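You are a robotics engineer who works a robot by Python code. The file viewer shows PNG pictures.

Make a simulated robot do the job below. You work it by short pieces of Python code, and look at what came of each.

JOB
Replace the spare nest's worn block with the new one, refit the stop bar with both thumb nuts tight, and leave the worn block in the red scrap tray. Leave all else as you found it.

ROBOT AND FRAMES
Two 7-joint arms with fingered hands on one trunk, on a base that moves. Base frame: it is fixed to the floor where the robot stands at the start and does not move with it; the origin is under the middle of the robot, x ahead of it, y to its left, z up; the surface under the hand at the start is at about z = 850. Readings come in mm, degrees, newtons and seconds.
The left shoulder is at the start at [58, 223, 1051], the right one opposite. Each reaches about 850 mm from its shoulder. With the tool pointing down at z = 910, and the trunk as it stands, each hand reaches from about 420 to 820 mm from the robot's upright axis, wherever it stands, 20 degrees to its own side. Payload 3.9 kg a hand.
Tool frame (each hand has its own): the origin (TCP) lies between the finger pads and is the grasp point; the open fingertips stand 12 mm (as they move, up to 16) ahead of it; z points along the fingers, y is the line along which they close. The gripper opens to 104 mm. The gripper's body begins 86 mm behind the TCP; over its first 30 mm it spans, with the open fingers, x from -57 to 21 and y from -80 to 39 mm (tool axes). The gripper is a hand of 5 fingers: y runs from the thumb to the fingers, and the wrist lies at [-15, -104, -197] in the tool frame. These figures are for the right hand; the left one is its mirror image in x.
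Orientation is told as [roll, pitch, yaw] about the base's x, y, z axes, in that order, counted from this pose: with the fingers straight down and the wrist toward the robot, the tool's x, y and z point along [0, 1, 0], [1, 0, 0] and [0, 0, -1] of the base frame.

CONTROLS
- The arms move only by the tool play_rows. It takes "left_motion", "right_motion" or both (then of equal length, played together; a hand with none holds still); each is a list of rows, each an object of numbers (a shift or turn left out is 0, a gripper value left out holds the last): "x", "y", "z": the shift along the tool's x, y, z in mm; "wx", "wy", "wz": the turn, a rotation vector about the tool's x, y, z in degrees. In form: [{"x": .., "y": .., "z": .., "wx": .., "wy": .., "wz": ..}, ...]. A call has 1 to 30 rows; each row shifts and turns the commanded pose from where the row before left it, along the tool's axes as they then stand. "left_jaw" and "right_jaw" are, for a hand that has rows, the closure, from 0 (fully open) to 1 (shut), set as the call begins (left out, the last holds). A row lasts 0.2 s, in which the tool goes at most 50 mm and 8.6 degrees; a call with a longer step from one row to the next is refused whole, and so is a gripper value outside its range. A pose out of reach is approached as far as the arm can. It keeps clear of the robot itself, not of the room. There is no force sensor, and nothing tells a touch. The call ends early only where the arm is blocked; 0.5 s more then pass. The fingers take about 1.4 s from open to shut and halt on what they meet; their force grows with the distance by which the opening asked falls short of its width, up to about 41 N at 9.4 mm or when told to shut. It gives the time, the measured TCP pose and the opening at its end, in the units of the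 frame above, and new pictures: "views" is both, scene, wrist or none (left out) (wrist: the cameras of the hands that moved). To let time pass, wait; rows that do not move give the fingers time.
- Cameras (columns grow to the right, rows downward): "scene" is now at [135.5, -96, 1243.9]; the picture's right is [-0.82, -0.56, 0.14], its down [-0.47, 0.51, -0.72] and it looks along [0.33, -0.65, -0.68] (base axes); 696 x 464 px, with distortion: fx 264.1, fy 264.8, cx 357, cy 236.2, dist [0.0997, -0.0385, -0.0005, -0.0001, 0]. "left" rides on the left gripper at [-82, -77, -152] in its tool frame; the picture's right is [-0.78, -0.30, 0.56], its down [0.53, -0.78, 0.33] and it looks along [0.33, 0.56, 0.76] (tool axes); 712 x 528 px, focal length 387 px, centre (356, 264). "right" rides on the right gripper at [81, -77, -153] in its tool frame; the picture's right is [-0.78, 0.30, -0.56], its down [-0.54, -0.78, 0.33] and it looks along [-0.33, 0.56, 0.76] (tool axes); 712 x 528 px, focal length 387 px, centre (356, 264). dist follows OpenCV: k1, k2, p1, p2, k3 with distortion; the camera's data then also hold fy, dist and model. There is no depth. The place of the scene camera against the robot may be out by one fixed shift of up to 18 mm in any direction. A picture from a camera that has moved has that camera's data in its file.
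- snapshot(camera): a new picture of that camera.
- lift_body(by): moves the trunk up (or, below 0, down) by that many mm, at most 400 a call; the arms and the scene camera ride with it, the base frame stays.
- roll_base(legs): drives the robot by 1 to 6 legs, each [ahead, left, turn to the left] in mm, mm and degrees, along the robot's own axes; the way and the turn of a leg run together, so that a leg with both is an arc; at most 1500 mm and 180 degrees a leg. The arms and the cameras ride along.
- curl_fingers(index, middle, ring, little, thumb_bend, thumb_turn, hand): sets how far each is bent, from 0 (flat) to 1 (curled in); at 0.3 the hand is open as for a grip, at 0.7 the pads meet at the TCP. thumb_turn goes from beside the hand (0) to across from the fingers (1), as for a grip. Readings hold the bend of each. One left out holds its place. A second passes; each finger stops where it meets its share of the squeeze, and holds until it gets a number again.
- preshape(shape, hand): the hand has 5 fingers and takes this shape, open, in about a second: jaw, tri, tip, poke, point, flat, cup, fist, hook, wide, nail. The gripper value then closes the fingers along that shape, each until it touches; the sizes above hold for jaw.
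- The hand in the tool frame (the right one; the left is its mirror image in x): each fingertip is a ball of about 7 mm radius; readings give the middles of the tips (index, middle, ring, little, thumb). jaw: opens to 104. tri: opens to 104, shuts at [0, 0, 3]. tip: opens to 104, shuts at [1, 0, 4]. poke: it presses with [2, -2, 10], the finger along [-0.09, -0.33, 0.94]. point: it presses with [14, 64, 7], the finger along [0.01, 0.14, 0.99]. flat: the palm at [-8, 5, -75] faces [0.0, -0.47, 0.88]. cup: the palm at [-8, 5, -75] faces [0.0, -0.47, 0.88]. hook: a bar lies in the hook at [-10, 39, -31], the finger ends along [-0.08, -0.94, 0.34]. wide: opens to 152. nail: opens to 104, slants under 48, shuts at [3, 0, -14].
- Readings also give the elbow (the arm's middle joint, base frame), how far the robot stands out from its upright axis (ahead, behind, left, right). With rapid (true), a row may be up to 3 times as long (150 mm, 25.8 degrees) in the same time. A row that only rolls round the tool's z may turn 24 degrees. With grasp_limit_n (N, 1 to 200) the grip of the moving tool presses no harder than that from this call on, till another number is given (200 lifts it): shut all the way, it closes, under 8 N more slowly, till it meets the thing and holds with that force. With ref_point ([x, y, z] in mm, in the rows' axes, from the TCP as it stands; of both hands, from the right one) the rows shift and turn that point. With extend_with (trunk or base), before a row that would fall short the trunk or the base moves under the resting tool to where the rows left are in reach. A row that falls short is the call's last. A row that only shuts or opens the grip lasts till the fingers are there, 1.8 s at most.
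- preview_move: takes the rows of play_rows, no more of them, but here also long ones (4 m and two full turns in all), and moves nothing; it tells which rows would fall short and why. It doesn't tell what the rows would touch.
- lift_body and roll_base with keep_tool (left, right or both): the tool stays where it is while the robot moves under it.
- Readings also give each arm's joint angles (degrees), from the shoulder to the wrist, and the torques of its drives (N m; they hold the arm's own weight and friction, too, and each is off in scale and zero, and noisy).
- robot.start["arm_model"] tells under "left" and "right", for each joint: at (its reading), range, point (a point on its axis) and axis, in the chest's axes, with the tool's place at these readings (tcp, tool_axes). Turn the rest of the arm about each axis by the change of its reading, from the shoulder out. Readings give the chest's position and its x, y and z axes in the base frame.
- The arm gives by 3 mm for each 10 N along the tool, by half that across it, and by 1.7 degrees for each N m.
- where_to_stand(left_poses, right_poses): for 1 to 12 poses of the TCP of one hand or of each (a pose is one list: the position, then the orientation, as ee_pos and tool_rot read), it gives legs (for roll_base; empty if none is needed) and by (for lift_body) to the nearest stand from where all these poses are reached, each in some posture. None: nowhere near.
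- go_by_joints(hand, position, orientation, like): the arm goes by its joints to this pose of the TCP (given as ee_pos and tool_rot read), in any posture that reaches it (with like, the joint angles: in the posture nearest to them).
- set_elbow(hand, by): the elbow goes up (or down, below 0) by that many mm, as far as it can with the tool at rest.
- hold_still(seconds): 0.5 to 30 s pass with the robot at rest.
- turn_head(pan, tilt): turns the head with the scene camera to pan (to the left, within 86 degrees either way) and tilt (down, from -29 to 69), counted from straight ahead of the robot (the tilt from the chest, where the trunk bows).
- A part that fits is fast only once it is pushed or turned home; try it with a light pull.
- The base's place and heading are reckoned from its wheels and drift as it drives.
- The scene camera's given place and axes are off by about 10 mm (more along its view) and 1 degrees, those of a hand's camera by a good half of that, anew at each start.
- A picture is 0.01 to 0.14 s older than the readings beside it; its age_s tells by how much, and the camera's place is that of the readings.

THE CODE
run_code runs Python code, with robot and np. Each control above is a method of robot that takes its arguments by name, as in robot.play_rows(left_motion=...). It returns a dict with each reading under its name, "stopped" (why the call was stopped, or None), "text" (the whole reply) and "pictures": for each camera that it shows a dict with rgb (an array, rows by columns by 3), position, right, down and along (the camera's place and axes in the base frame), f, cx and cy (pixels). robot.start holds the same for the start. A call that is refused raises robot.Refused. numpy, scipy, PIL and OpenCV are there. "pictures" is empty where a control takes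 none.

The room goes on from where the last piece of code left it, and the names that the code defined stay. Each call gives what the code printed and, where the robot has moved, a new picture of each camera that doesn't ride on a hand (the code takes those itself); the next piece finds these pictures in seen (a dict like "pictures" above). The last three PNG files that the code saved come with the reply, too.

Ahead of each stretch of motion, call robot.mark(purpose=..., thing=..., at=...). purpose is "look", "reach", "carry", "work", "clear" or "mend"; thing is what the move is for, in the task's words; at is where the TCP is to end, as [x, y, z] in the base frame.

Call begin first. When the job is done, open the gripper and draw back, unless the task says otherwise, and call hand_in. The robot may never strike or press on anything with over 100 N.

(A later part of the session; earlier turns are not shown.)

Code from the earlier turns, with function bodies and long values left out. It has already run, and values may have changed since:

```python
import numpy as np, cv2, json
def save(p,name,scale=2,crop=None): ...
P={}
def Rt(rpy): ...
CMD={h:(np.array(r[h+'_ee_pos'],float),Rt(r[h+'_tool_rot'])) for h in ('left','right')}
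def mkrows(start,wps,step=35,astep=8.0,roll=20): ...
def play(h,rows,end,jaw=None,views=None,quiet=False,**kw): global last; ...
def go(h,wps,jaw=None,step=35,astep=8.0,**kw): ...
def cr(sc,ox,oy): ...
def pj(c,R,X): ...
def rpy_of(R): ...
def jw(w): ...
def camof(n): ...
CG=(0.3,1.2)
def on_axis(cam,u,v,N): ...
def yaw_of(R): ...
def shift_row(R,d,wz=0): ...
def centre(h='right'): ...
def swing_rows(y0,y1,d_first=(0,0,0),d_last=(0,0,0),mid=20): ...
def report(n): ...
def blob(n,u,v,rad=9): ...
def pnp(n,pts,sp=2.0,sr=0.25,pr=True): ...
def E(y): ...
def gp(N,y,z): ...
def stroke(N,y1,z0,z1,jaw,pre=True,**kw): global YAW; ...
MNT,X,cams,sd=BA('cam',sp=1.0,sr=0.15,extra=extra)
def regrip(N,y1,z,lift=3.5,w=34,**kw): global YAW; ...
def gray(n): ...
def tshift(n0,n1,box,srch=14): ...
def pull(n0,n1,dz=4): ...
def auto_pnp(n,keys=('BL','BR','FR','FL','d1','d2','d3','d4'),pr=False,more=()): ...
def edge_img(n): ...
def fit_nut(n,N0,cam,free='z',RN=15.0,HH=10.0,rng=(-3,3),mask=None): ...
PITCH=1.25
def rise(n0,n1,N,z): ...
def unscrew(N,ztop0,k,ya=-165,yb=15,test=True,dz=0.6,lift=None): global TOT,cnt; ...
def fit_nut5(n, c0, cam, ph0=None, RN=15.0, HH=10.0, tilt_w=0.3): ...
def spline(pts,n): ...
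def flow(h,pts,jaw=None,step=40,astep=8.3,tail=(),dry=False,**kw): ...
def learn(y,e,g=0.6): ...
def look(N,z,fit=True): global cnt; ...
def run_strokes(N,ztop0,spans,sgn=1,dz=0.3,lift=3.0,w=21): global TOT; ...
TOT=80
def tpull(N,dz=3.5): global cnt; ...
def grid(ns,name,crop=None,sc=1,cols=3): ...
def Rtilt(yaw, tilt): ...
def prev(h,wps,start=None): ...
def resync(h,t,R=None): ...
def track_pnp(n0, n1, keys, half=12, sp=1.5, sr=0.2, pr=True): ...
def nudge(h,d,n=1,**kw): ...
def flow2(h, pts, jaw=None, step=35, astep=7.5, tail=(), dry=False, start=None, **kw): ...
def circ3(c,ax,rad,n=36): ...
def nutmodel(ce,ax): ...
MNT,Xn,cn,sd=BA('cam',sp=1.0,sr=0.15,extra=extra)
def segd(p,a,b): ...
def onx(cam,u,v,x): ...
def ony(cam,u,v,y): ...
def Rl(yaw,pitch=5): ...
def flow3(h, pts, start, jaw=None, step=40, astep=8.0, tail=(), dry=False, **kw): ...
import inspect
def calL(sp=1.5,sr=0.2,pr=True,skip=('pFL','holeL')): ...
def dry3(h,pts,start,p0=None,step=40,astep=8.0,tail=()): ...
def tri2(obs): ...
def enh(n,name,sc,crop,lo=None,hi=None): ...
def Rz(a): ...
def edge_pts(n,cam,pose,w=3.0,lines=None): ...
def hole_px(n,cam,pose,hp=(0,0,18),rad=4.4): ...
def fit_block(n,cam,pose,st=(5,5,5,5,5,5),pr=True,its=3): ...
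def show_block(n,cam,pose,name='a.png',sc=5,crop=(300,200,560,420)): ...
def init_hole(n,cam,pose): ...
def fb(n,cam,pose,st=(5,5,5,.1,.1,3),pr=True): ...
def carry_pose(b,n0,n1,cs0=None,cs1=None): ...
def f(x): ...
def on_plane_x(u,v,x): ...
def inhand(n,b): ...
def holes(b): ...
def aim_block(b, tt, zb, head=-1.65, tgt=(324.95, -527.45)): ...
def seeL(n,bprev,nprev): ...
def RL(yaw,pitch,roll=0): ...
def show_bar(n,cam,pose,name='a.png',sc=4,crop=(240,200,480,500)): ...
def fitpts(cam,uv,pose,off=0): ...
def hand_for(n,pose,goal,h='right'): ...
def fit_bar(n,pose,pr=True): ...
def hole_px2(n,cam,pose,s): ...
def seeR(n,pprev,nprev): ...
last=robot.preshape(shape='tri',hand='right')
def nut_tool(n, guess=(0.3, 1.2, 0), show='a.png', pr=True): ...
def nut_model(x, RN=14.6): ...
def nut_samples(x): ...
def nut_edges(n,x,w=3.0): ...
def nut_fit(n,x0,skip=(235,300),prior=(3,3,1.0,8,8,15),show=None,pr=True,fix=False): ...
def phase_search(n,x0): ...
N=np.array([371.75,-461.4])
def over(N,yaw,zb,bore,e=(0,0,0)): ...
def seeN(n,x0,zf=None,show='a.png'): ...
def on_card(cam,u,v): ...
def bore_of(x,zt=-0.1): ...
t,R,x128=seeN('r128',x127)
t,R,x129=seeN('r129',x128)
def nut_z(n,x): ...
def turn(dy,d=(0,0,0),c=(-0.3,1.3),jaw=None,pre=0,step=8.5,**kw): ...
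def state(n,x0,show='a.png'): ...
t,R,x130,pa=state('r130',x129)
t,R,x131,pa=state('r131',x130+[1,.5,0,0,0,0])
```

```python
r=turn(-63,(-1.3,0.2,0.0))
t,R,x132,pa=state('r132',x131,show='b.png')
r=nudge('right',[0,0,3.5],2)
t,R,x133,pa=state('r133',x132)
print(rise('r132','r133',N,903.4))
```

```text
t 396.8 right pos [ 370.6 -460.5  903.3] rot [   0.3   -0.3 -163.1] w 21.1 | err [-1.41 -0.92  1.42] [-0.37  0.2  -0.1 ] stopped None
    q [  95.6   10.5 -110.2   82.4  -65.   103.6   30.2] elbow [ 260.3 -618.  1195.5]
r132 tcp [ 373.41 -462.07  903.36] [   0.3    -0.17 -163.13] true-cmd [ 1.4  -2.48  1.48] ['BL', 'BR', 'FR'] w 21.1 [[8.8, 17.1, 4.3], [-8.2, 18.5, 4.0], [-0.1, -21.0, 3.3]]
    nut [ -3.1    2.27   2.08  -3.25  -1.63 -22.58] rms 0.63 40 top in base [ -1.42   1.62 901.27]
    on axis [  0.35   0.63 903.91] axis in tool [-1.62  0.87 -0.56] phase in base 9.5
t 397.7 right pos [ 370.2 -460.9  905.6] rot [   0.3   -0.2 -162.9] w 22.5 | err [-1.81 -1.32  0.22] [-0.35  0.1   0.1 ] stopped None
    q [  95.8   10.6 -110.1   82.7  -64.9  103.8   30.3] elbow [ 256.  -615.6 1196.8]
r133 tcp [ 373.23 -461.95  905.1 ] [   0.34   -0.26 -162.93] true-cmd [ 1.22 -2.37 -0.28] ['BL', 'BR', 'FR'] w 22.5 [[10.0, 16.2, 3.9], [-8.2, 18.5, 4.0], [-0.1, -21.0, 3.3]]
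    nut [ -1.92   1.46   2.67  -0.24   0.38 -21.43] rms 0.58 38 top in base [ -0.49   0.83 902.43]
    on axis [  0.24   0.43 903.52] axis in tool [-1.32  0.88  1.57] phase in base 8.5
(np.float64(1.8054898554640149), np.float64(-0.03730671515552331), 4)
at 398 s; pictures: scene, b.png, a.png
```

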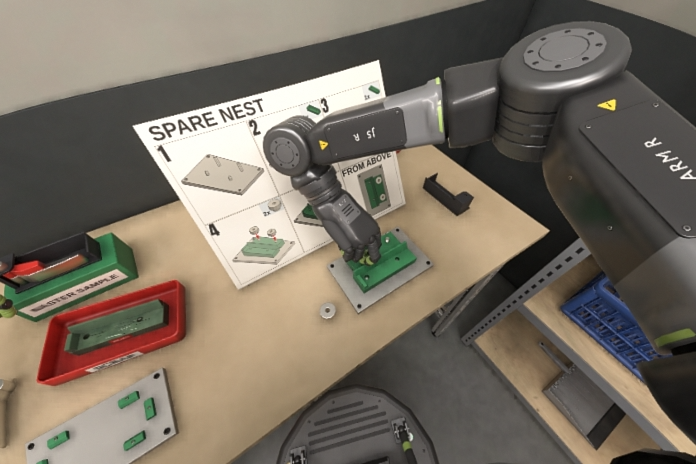

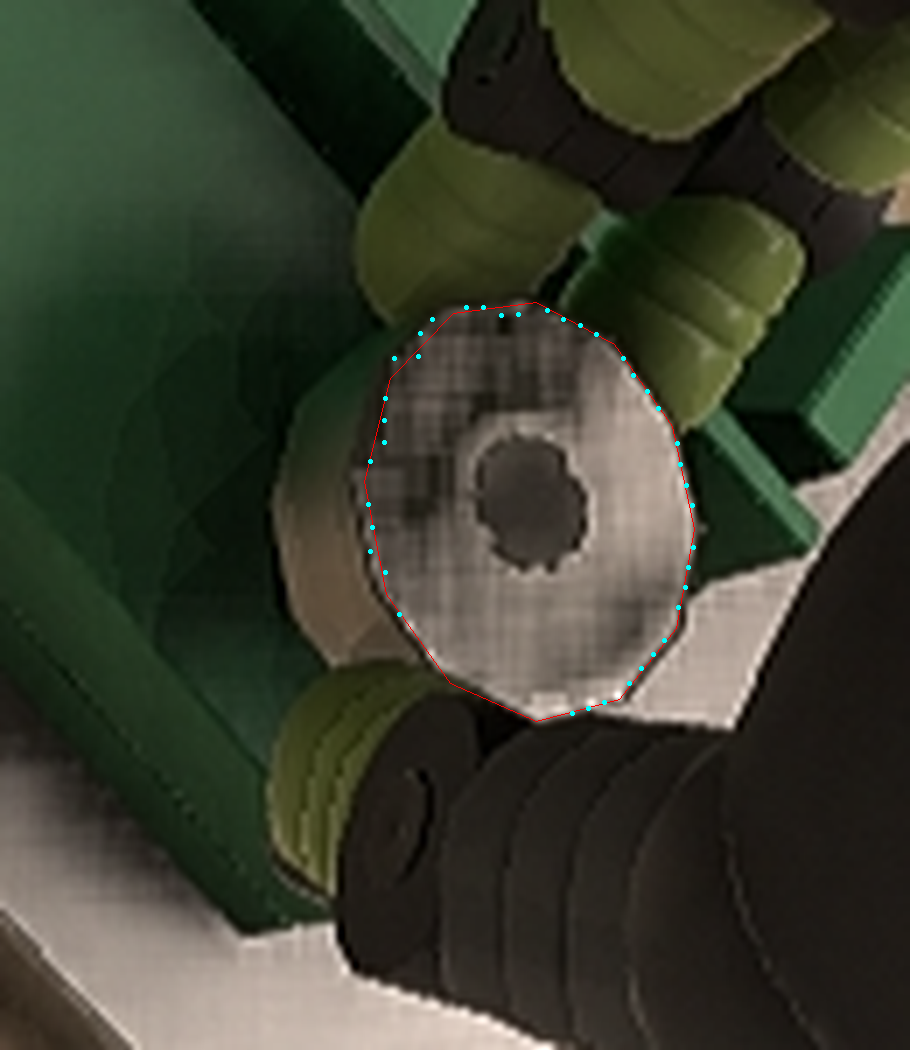

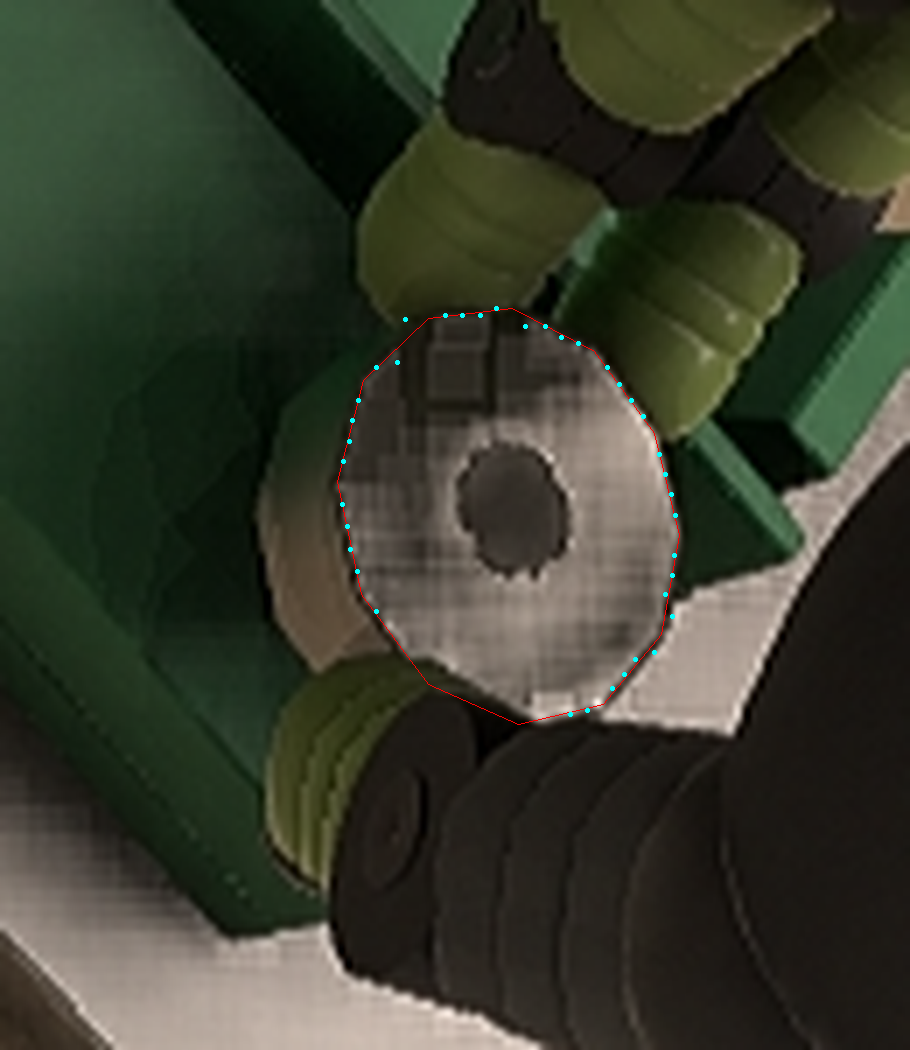

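```python
ET={'y':[-165,-100,-40,15],'ex':[1.8,1.0,-1.8,-3.6],'ey':[-2.5,-0.9,-1.6,-2.0],'ez':[0.4,0.5,0.5,0.5]}
YAW=-163;cnt=133;ZT=903.6;LOG=[]
def screw(N,spans,dz=0.3,lift=3.0,w=21,wo=34):
    global ZT,TOT
    for ya,yb in spans:
        regrip(N,ya,ZT+dz,lift=lift,w=wo,quiet=True)
        n,t,R,c,ph,sc,used=look(N,ZT);e=R.T@(np.r_[N,ZT]-t);learn(ya,t-CMD['right'][0])
        print(n,'start: axis in tool',e,'nut',c-np.r_[N,0],round(ph),round(sc),used,P[n]['tips'][[0,1,4],1])
        if sc<400 or np.linalg.norm(e[:2]-CG)>3.2 or not -2.8<e[2]<2.5: save(P[n],'a.png',6,(270,260,420,430));print('halt');return False
        r=stroke(N,yb,ZT+dz,ZT+dz+PITCH*(yb-ya)/360,jw(w),quiet=True);TOT+=yb-ya;ZT+=PITCH*(yb-ya)/360*0.96
        n,t,R,c,ph,sc,used=look(N,ZT);learn(yb,t-CMD['right'][0],0.4);LOG.append((n,TOT,c[2],ph))
        print('   ',n,'total',TOT,'expect',round(ZT,2),'w',r['right_width'],'nut',c-np.r_[N,0],round(ph),round(sc),'in tool',R.T@(c-t),P[n]['tips'][[0,1,4],0],used,r['stopped'],'short' if 'out of reach' in r['text'] else '')
        save(P[n],'a.png',6,(270,260,420,430))
        if r['stopped'] or 'out of reach' in r['text'] or sc<400: return False
    return True
TOT=-168
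screw(N,[(15,-165)]*2)
```

```text
r134 start: axis in tool [1.37 2.59 0.88] nut [  0.05   0.07 903.46] 7 776 ['BL', 'BR', 'FL', 'd9'] [ 24.   23.8 -25.1]
    r135 total -348 expect 903.0 w 21.4 nut [  0.04   0.06 904.15] 18 492 in tool [ 0.99  1.41 -0.34] [ 9.6 -8.9 -1.6] ['BL', 'BR', 'FR', 'd1'] None 
r136 start: axis in tool [0.01 0.49 0.89] nut [ -0.25   0.34 903.32] 18 769 ['BL', 'BR', 'FL'] [ 24.1  23.8 -26.7]
    r137 total -528 expect 902.4 w 21.4 nut [  0.14   0.23 903.64] 24 519 in tool [ 0.68  0.53 -0.29] [ 7.5 -9.3 -0.6] ['BL', 'BR', 'FR', 'd1'] None
at 415 s; pictures: scene, a.png
```

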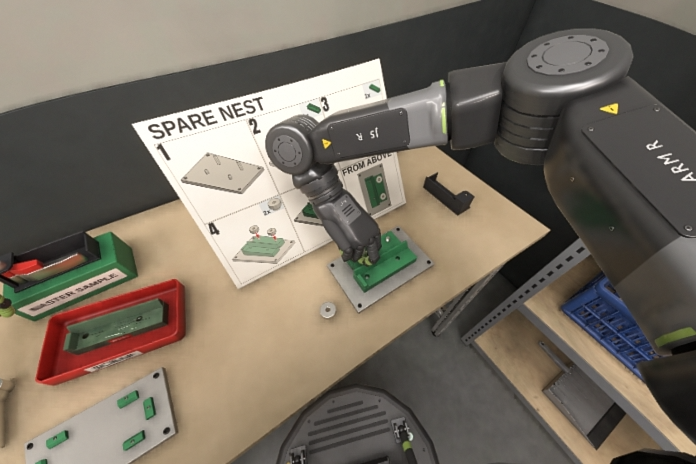

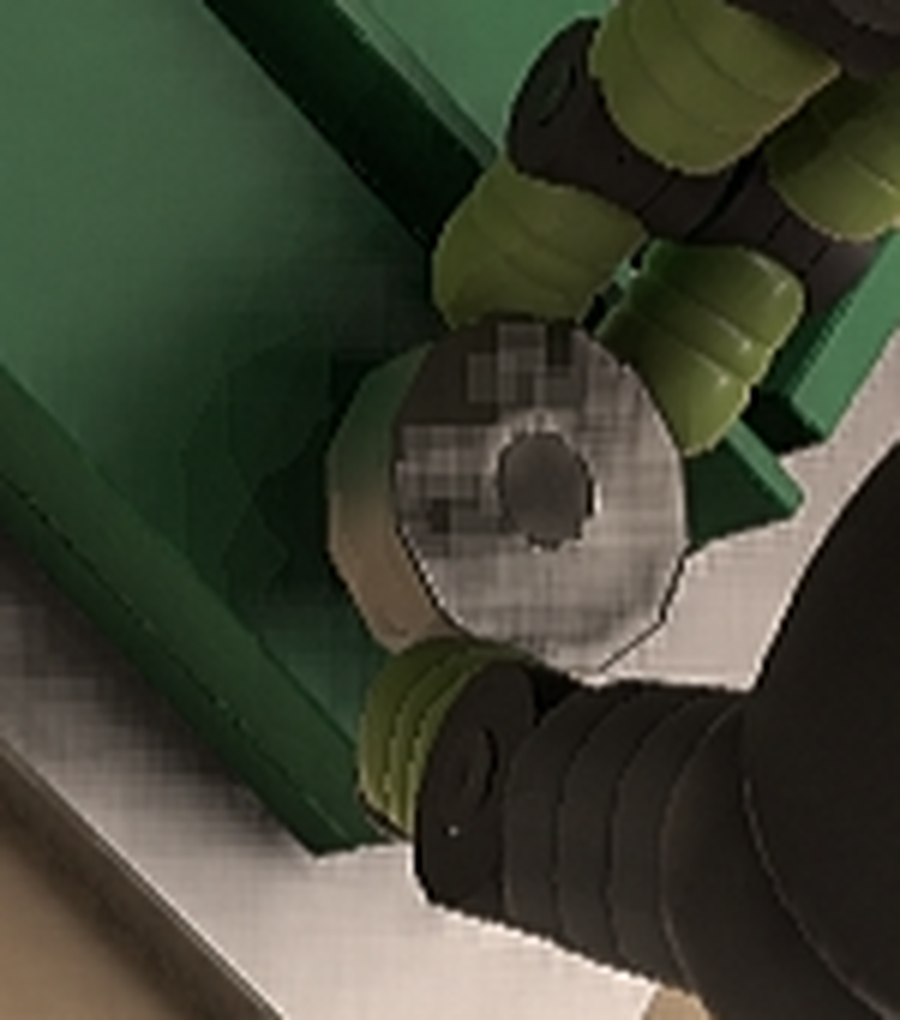

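```python
ZT=902.7
screw(N,[(15,-165)]*2)
```

```text
r138 start: axis in tool [ 0.95 -0.06  1.49] nut [ -0.28   0.32 902.74] 24 771 ['BL', 'BR', 'FL', 'd9'] [ 24.3  25.  -26.2]
    r139 total -708 expect 902.1 w 21.0 nut [  0.01   0.28 903.13] 25 493 in tool [-0.02  1.27  0.5 ] [ 7.7 -9.  -1. ] ['BL', 'BR', 'FR', 'd1'] None 
r140 start: axis in tool [0.36 1.65 1.76] nut [  0.07   0.15 901.62] 24 772 ['BL', 'BR', 'FL', 'd5', 'd9'] [ 23.6  24.  -25. ]
    r141 total -888 expect 901.5 w 23.4 nut [  0.2    0.08 902.27] 24 485 in tool [0.22 0.9  0.19] [ 9.  -9.2 -2.1] ['BL', 'BR', 'FR', 'd1'] None
at 432 s; pictures: scene, a.png
```

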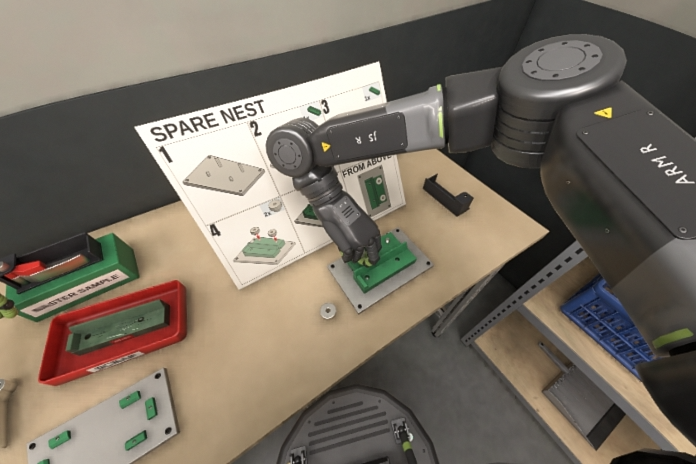

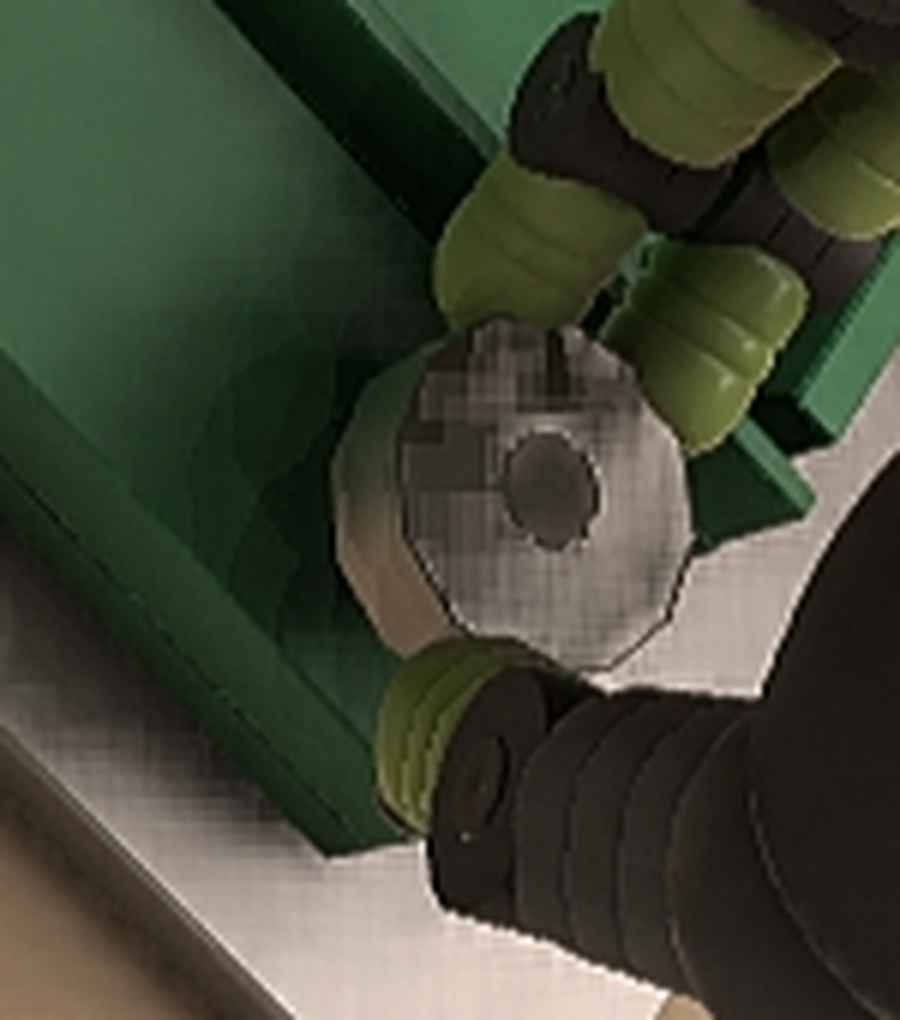

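```python
ZT=901.6
screw(N,[(15,-165)]*4,dz=0.2)
```

```text
r142 start: axis in tool [0.06 1.33 1.94] nut [ -0.07  -0.03 901.36] 18 759 ['BL', 'BR', 'FL', 'd5', 'd9'] [ 24.6  24.4 -25.6]
    r143 total -1068 expect 901.0 w 22.7 nut [ -0.02   0.05 901.76] 5 428 in tool [0.06 1.01 0.61] [ 8.5 -8.4 -1.7] ['BL', 'BR', 'FR'] None 
r144 start: axis in tool [0.11 2.19 2.51] nut [  0.08   0.15 900.4 ] 25 892 ['BL', 'BR', 'FL', 'd5', 'd9'] [ 24.   23.9 -27.1]
halt
at 444 s; pictures: scene, a.png
```

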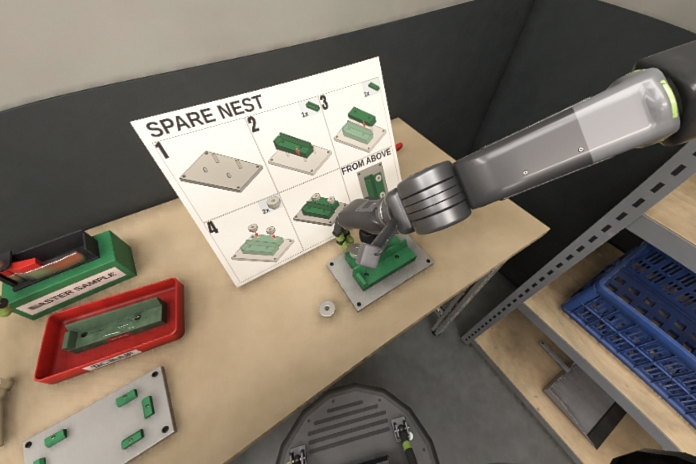

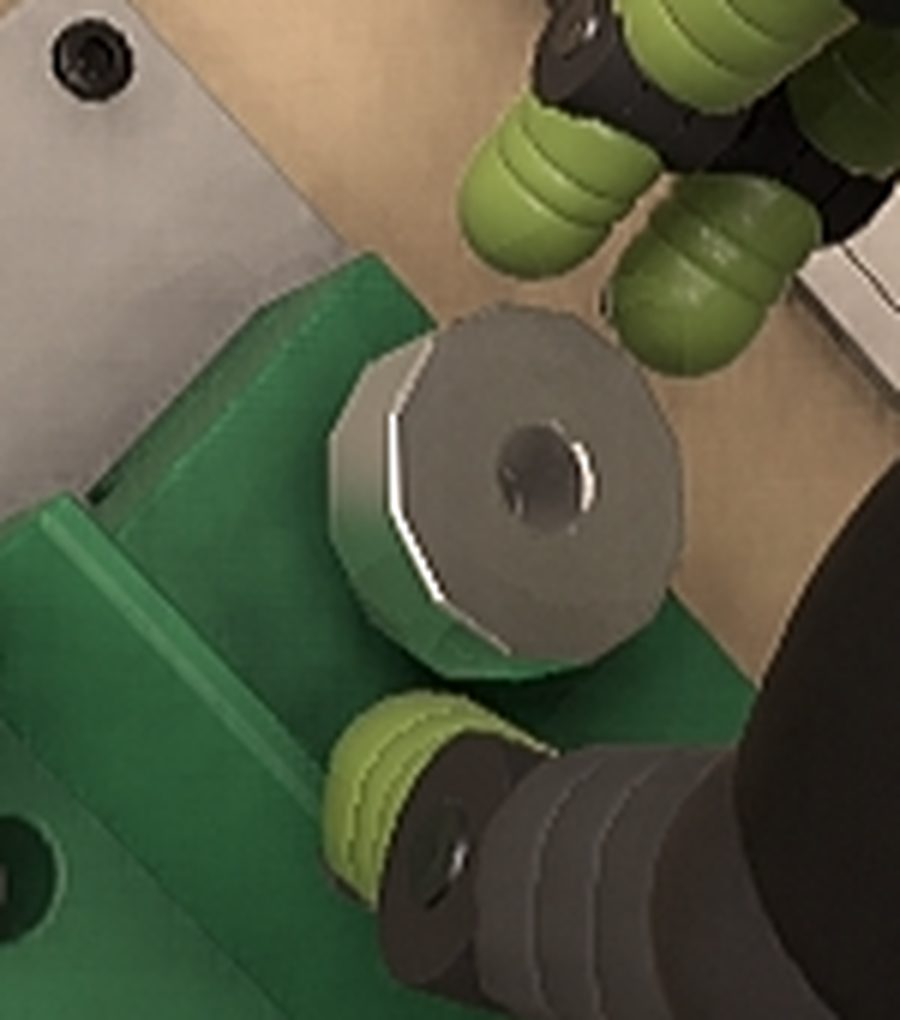

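```python
print(ET,CMD['right'][0],P['r144']['tips'][[0,1,4]])
ET['ez']=[0.4,0.5,0.5,0.5];ZT=900.6
p,R_=gp(N,15,ZT+0.6);r=go('right',[(p,R_,1)],jaw=jw(21),quiet=True)
r=stroke(N,-122,ZT+0.4,ZT-0.1,None,pre=False,quiet=True);TOT-=137;ZT-=0.46
n,t,R,c,ph,sc,used=look(N,ZT);print(n,'nut',c-np.r_[N,0],round(ph),round(sc),'in tool',R.T@(c-t),'true-cmd',t-CMD['right'][0],E(-122),used,P[n]['tips'][[0,1,4]].tolist())
save(P[n],'a.png',6,(270,260,420,430))
```

```text
{'y': [-165, -100, -40, 15], 'ex': [np.float64(1.5614254844103823), np.float64(1.0), np.float64(-1.8), np.float64(-4.001740712992569)], 'ey': [np.float64(-2.1475678716683078), np.float64(-0.9), np.float64(-1.6), np.float64(-2.771362744954936)], 'ez': [np.float64(2.1291714326406304), np.float64(0.5), np.float64(0.5), np.float64(5.226372698752296)]} [ 374.07 -459.28  897.36] [[  8.7  24.    4.5]
 [ -8.4  23.9   3.6]
 [  0.4 -27.1   2.9]]
r145 nut [ -0.33  -0.01 898.72] 13 354 in tool [1.34 0.32 3.94] true-cmd [-0.49 -1.51  2.62] [ 1.19 -1.32  0.47] ['BL', 'BR', 'FR'] [[9.3, 17.1, 4.5], [-8.5, 16.5, 2.6], [-1.0, -21.9, 3.0]]
at 449 s; pictures: scene, a.png
```

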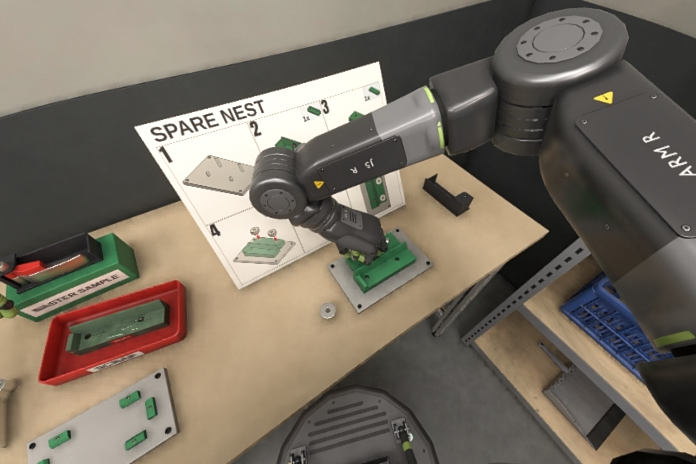

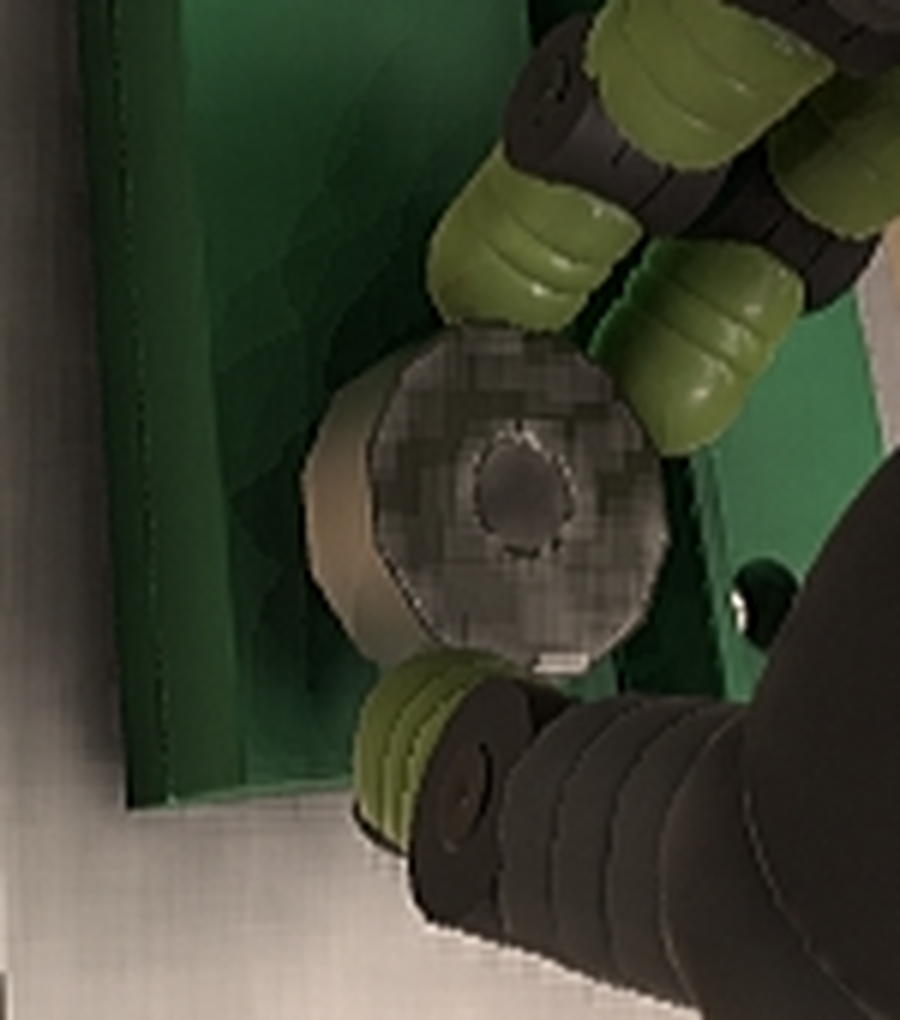

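```python
print(on_axis(cams['r145'],*cr(6,270,260)(524,493),N)-np.r_[N,0])
ET={'y':[-165,-122,-45,15],'ex':[1.6,0.8,-2.8,-4.0],'ey':[-2.1,-1.3,-1.8,-2.7],'ez':[0.5,0.5,0.6,0.5]}
def screw(N,spans,dz=0.3,lift=1.0,w=21,wo=33,zl=True):
    global ZT,TOT
    for ya,yb in spans:
        regrip(N,ya,ZT+dz,lift=lift,w=wo,quiet=True)
        n,t,R,c,ph,sc,used=look(N,ZT);e=R.T@(np.r_[N,ZT]-t);et=t-CMD['right'][0];et[2]=np.clip(et[2],-1,1.3);learn(ya,et)
        print(n,'start: axis in tool',e,'nut',c-np.r_[N,0],round(ph),round(sc),used,P[n]['tips'][[0,1,4],1],'err',t-CMD['right'][0])
        if sc<380 or np.linalg.norm(e[:2]-CG)>3.2 or not -2.8<e[2]<2.5: save(P[n],'a.png',6,(270,260,420,430));print('halt');return False
        save(P[n],'b.png',6,(270,260,420,430));ph0=ph
        r=stroke(N,yb,ZT+dz,ZT+dz+PITCH*(yb-ya)/360,jw(w) if w else 1.0,quiet=True);TOT+=yb-ya;ZT+=PITCH*(yb-ya)/360*0.96
        n,t,R,c,ph,sc,used=look(N,ZT);et=t-CMD['right'][0];et[2]=np.clip(et[2],-1,1.3);learn(yb,et,0.4);LOG.append((n,TOT,c[2],ph))
        print('   ',n,'total',TOT,'expect',round(ZT,2),'w',r['right_width'],'nut',c-np.r_[N,0],round(ph),round(sc),'lag',round((ph-ph0-(yb-ya)+8)%30-8),'in tool',R.T@(np.r_[N,ZT]-t),P[n]['tips'][[0,1,4],0],used,r['stopped'],'short' if 'out of reach' in r['text'] else '')
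        save(P[n],'a.png',6,(270,260,420,430))
        if r['stopped'] or 'out of reach' in r['text'] or sc<300 or P[n]['tips'][[0,4],0]@[1,-1]>15: return False
    return True
screw(N,[(-45,-122)]*2)
```

```text
[ -0.05   0.21 899.95]
r146 start: axis in tool [ 0.05 -0.14  2.38] nut [ -0.3    0.01 899.25] 13 547 ['BL', 'BR', 'd1', 'd4'] [ 24.4  23.9 -25.2] err [-1.67 -2.57  2.68]
    r147 total -1282 expect 899.88 w 22.8 nut [  0.1   -0.09 899.93] 25 369 lag -1 in tool [1.03 0.51 1.38] [ 8.9 -8.9 -0.6] ['BL', 'BR', 'FR'] None 
r148 start: axis in tool [-0.24  0.96  0.55] nut [ -0.14  -0.04 899.15] 7 567 ['BL', 'BR', 'd1', 'd3', 'd4'] [ 23.   23.7 -24.3] err [-1.57 -2.05  1.27]
    r149 total -1359 expect 899.63 w 22.7 nut [  0.24  -0.28 899.54] 27 363 lag 7 in tool [1.03 1.57 1.09] [ 8.6 -8.  -1.4] ['BL', 'BR', 'FR', 'd1'] None
at 460 s; pictures: scene, b.png, a.png
```

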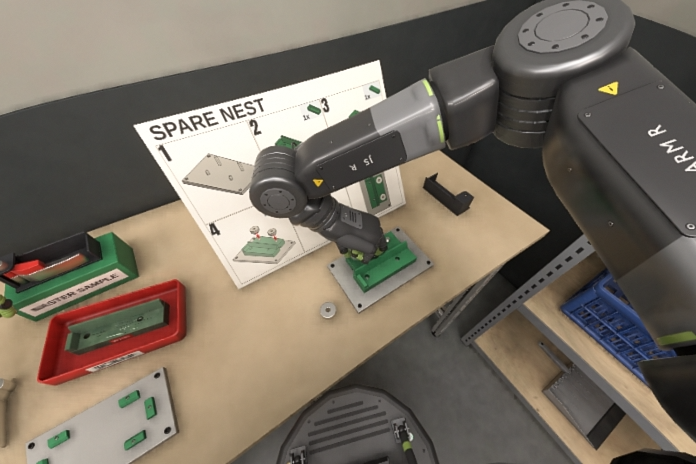

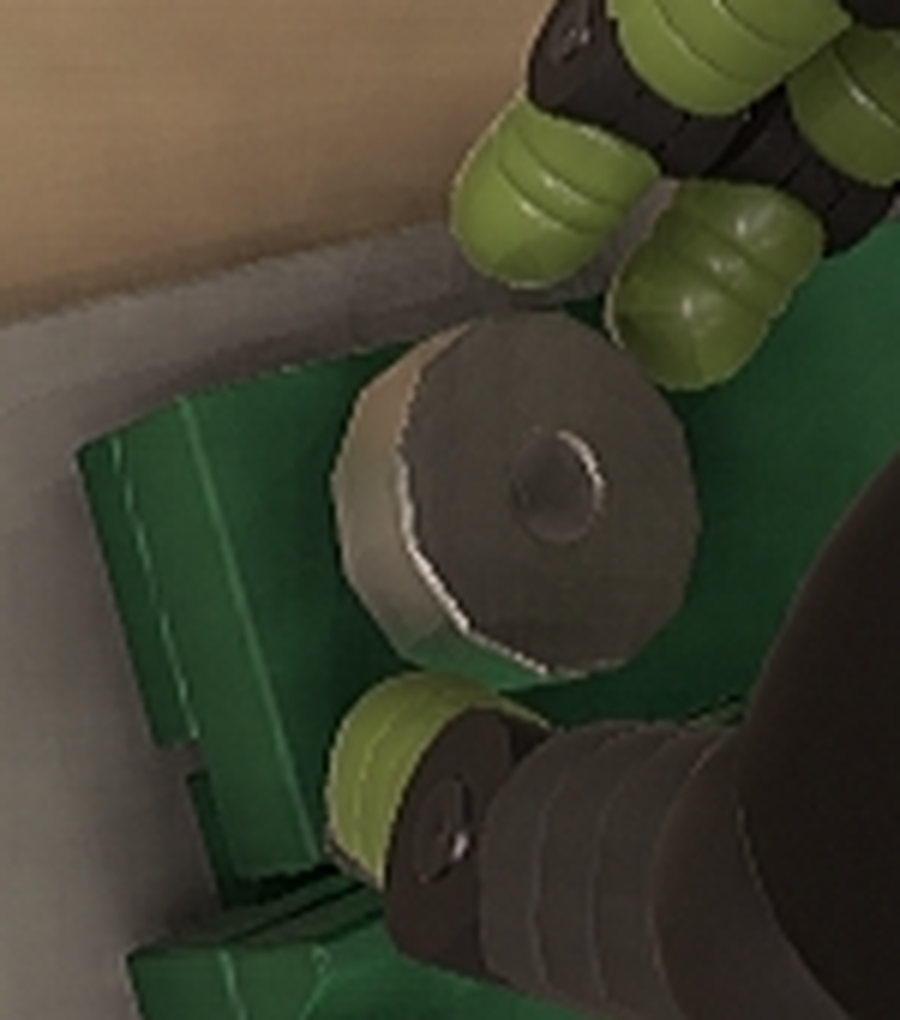

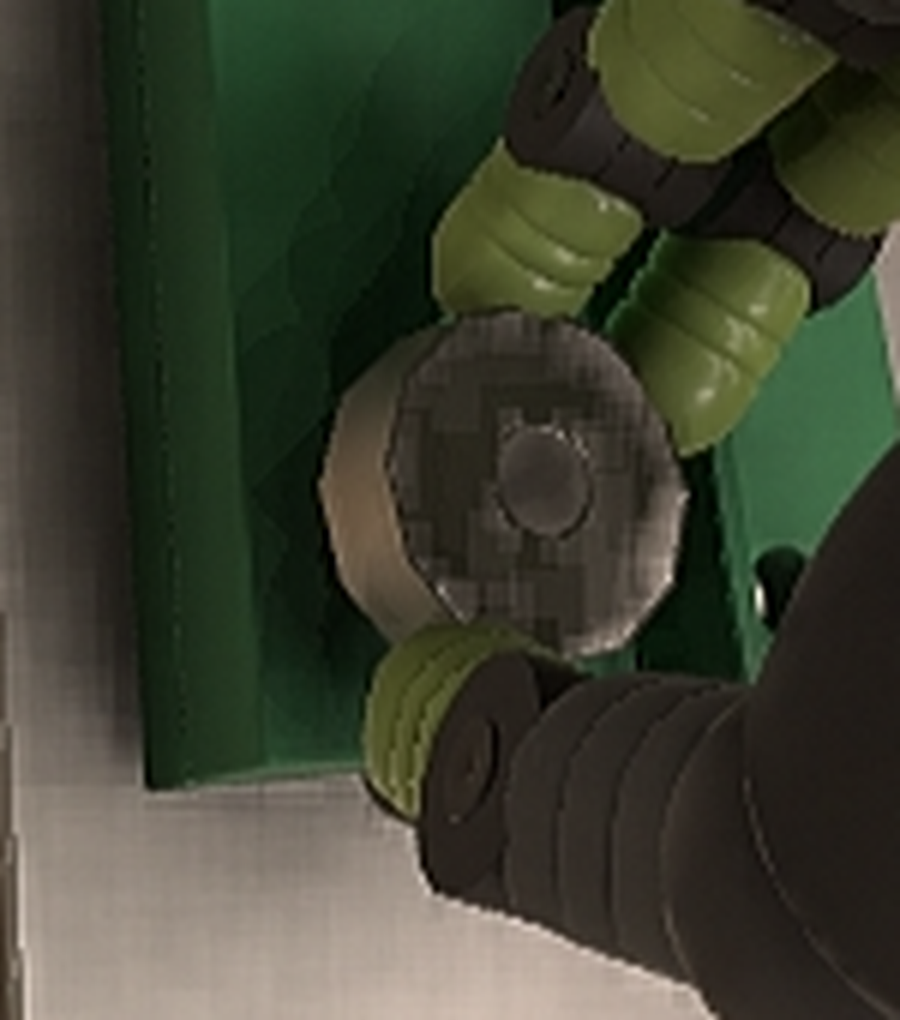

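```python
ZT=899.35
screw(N,[(-45,-122)]*4,wo=34,dz=0.2)
```

```text
r150 start: axis in tool [ 1.48  1.08 -0.05] nut [ -0.13   0.02 899.32] 7 535 ['BL', 'BR', 'd1', 'd3', 'd4', 'd5'] [ 24.9  24.9 -24.8] err [-2.54 -3.05  0.93]
    r151 total -1436 expect 899.09 w 21.6 nut [ -0.08  -0.01 898.98] 6 356 lag 16 in tool [0.11 0.74 1.97] [ 9.1 -8.7  0.6] ['BL', 'BR', 'FR'] None 
r152 start: axis in tool [0.76 0.28 1.52] nut [ -0.     0.01 899.59] 18 576 ['BL', 'BR', 'd3', 'd4', 'd5'] [ 24.1  23.7 -26.7] err [-1.91 -3.66  2.35]
    r153 total -1513 expect 898.84 w 22.6 nut [  0.01   0.01 898.63] 24 330 lag -7 in tool [1.18 1.96 1.35] [ 9.3 -9.8 -1.2] ['BL', 'BR', 'FR'] None 
r154 start: axis in tool [-0.11  2.15  1.59] nut [ -0.3    0.02 898.16] 1 536 ['BL', 'BR', 'd3', 'd4'] [ 24.7  23.8 -24.4] err [-2.42 -2.32  2.58]
    r155 total -1590 expect 898.58 w 23.6 nut [  0.13  -0.12 900.78] 24 317 lag 10 in tool [-0.81  1.36  1.51] [ 7.7 -9.   0.2] ['BL', 'BR', 'FR'] None 
r156 start: axis in tool [0.77 0.41 0.9 ] nut [ -0.02  -0.2  898.49] 23 618 ['BL', 'BR', 'd1', 'd4', 'd5'] [ 23.4  23.9 -26.6] err [-2.04 -3.59  1.96]
    r157 total -1667 expect 898.32 w 20.5 nut [ -0.37  -0.64 897.18] 29 358 lag -7 in tool [0.9  0.52 1.92] [ 9.4 -9.6 -0.3] ['BL', 'BR', 'FR'] None
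at 484 s; pictures: scene, b.png, a.png
```

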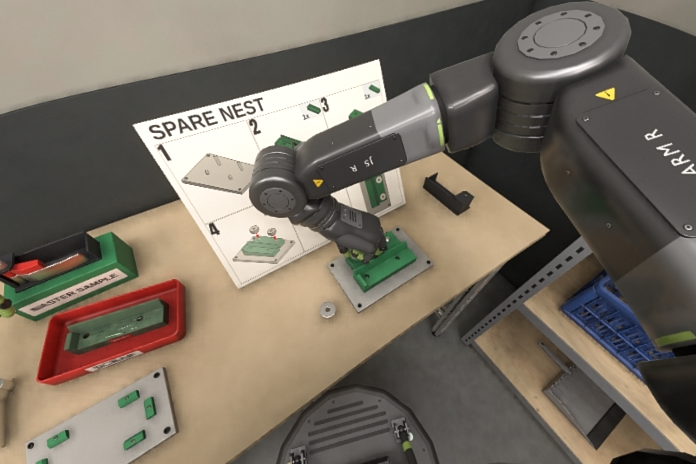

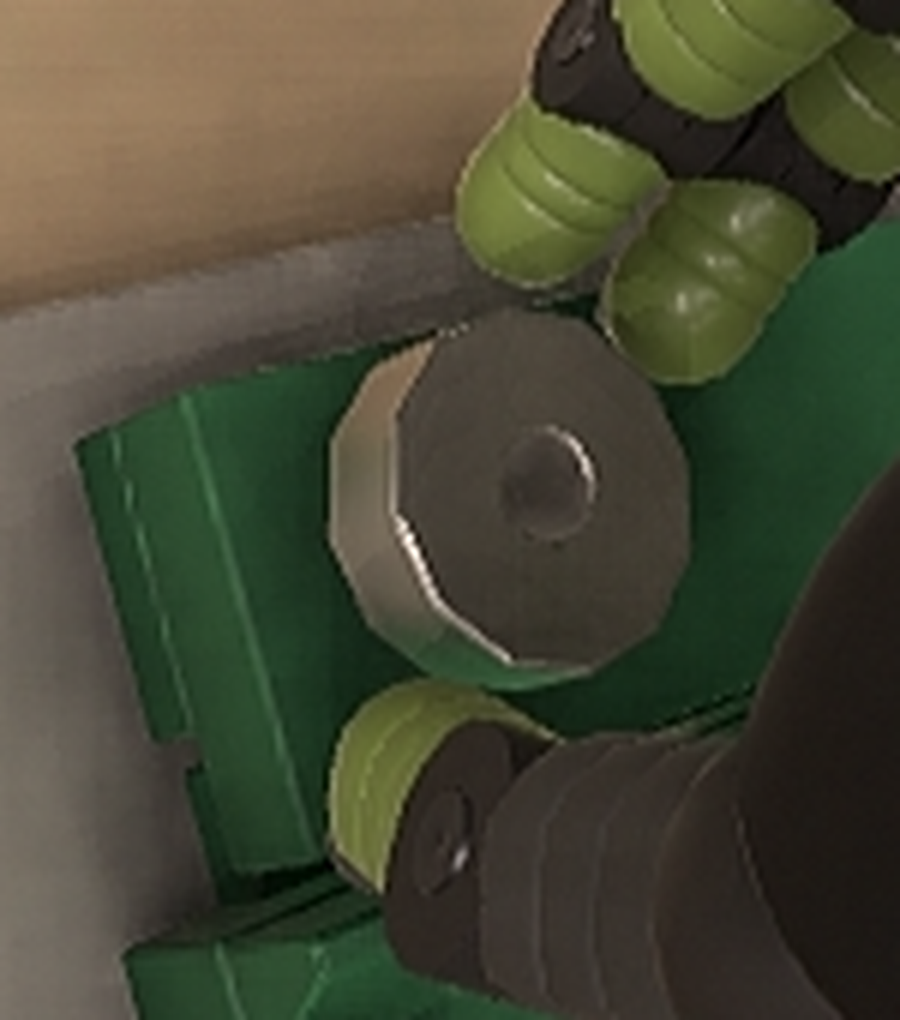

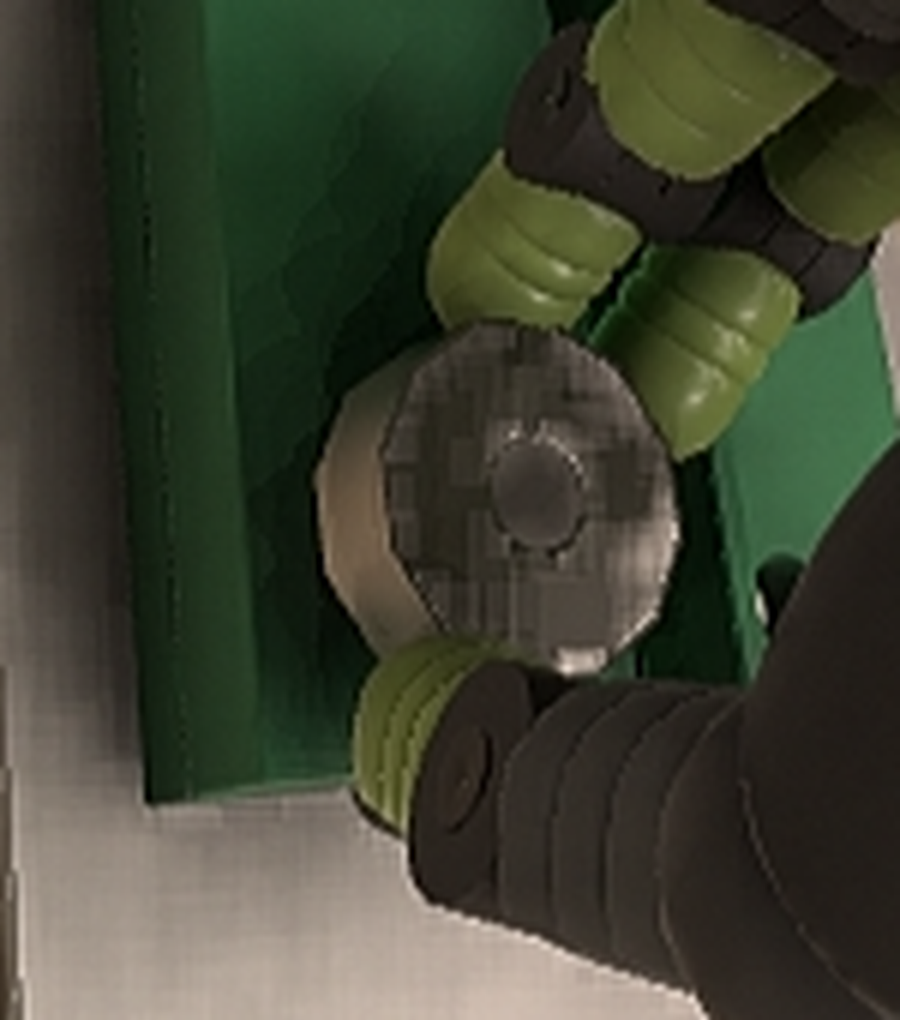

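```python
src=inspect.getsource(screw).replace('-1,1.3','-1,2.4');exec(src)
ET['ez']=[2.0,2.0,2.1,0.5];print(ET)
screw(N,[(-45,-122)]*2,wo=34,dz=0.2)
```

```text
{'y': [-165, -122, -45, 15], 'ex': [np.float64(1.6), np.float64(0.1322729447647329), np.float64(-2.1306214133845867), np.float64(-4.0)], 'ey': [np.float64(-2.1), np.float64(-1.1323339317145706), np.float64(-3.2372129670585124), np.float64(-2.7)], 'ez': [2.0, 2.0, 2.1, 0.5]}
r158 start: axis in tool [0.63 0.43 0.73] nut [ -0.14  -0.28 898.27] 17 588 ['BL', 'BR', 'd1', 'd4', 'd5'] [ 25.5  25.  -26.4] err [-1.81 -4.02  2.63]
    r159 total -1744 expect 898.07 w 23.5 nut [ -0.02   0.2  898.22] 30 405 lag 0 in tool [0.52 2.25 0.9 ] [ 8.8 -9.4 -0.3] ['BL', 'BR', 'FR'] None 
r160 start: axis in tool [-0.6   1.79  0.65] nut [ -0.24  -0.25 898.07] 2 633 ['BL', 'BR', 'd1', 'd3', 'd4', 'd5'] [ 24.4  23.8 -26.7] err [-1.73 -2.66  2.73]
    r161 total -1821 expect 897.81 w 22.4 nut [ -0.01   0.22 897.77] 24 394 lag 9 in tool [-0.71  0.85  0.99] [ 7.1 -8.3 -1.8] ['BL', 'BR', 'FR'] None
at 495 s; pictures: scene, b.png, a.png
```

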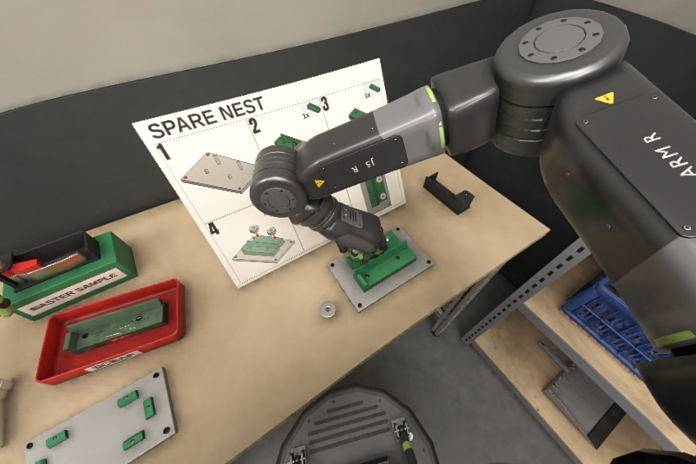

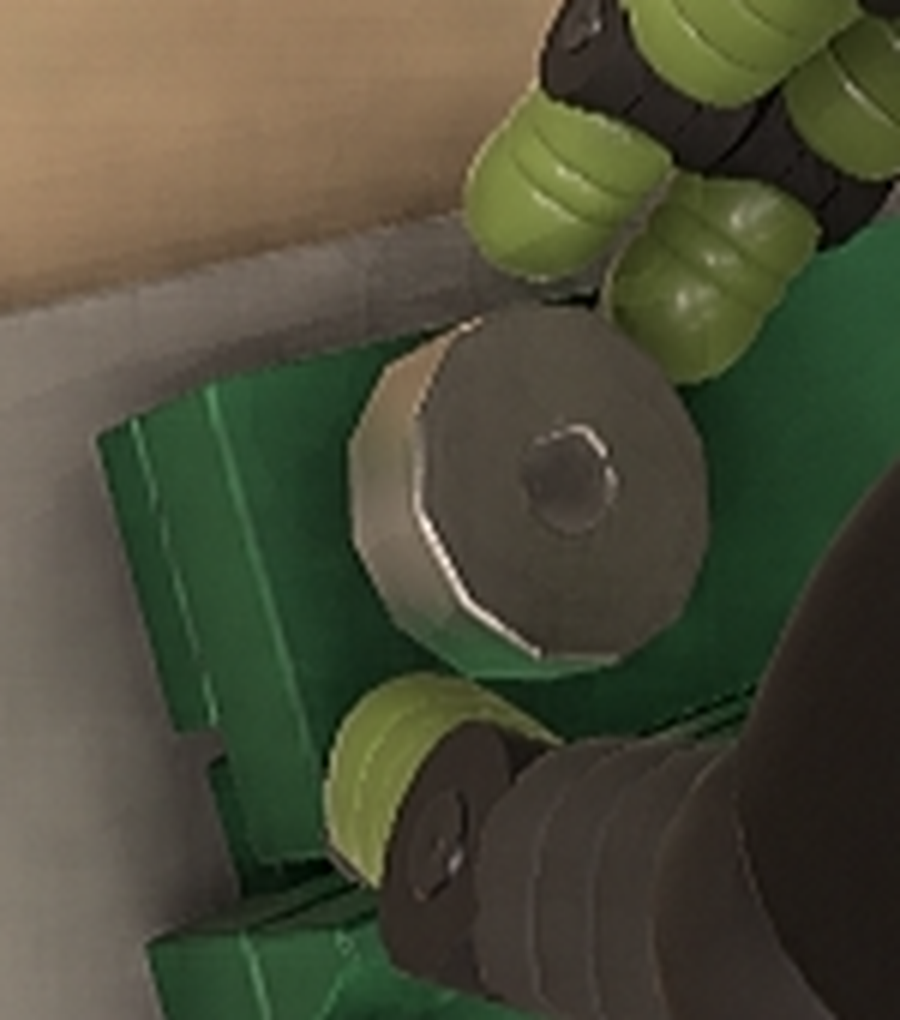

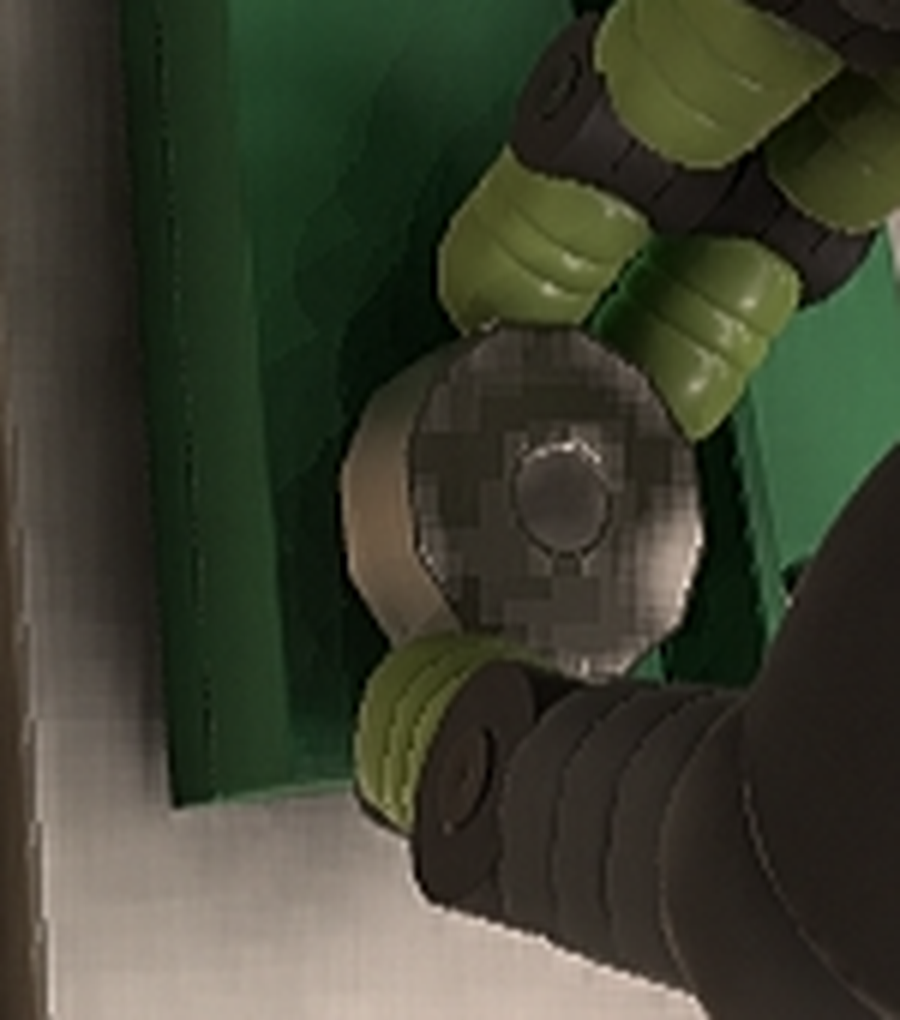

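```python
robot.mark(purpose='work',thing='left thumb nut (tighten)',at=[371.7,-461.4,898])
screw(N,[(-45,-120)],wo=34,dz=0.5,w=None)
print(P[f'r{cnt}']['tips'][[0,1,4]],last['right_joint torques'],last['right_tool_rot'])
```

```text
r162 start: axis in tool [-0.06  1.19  0.32] nut [ -0.08  -0.04 898.25] 12 585 ['BL', 'BR', 'd1', 'd3', 'd4', 'd5'] [ 24.   24.6 -24.2] err [-1.55 -2.84  2.18]
    r163 total -1896 expect 897.56 w 13.3 nut [ -0.27   0.05 896.84] 5 374 lag 8 in tool [5.03 2.61 1.18] [  8.2 -10.9   1.5] ['BL', 'BR', 'FR'] None 
[[  8.2  16.8   5.6]
 [-10.9   8.5   1.2]
 [  1.5 -17.    1.2]] [17.69, 4.17, 3.86, -2.63, -1.83, 2.02, 0.39] [-0.3, -0.3, -119.8]
at 501 s; pictures: scene, b.png, a.png
```

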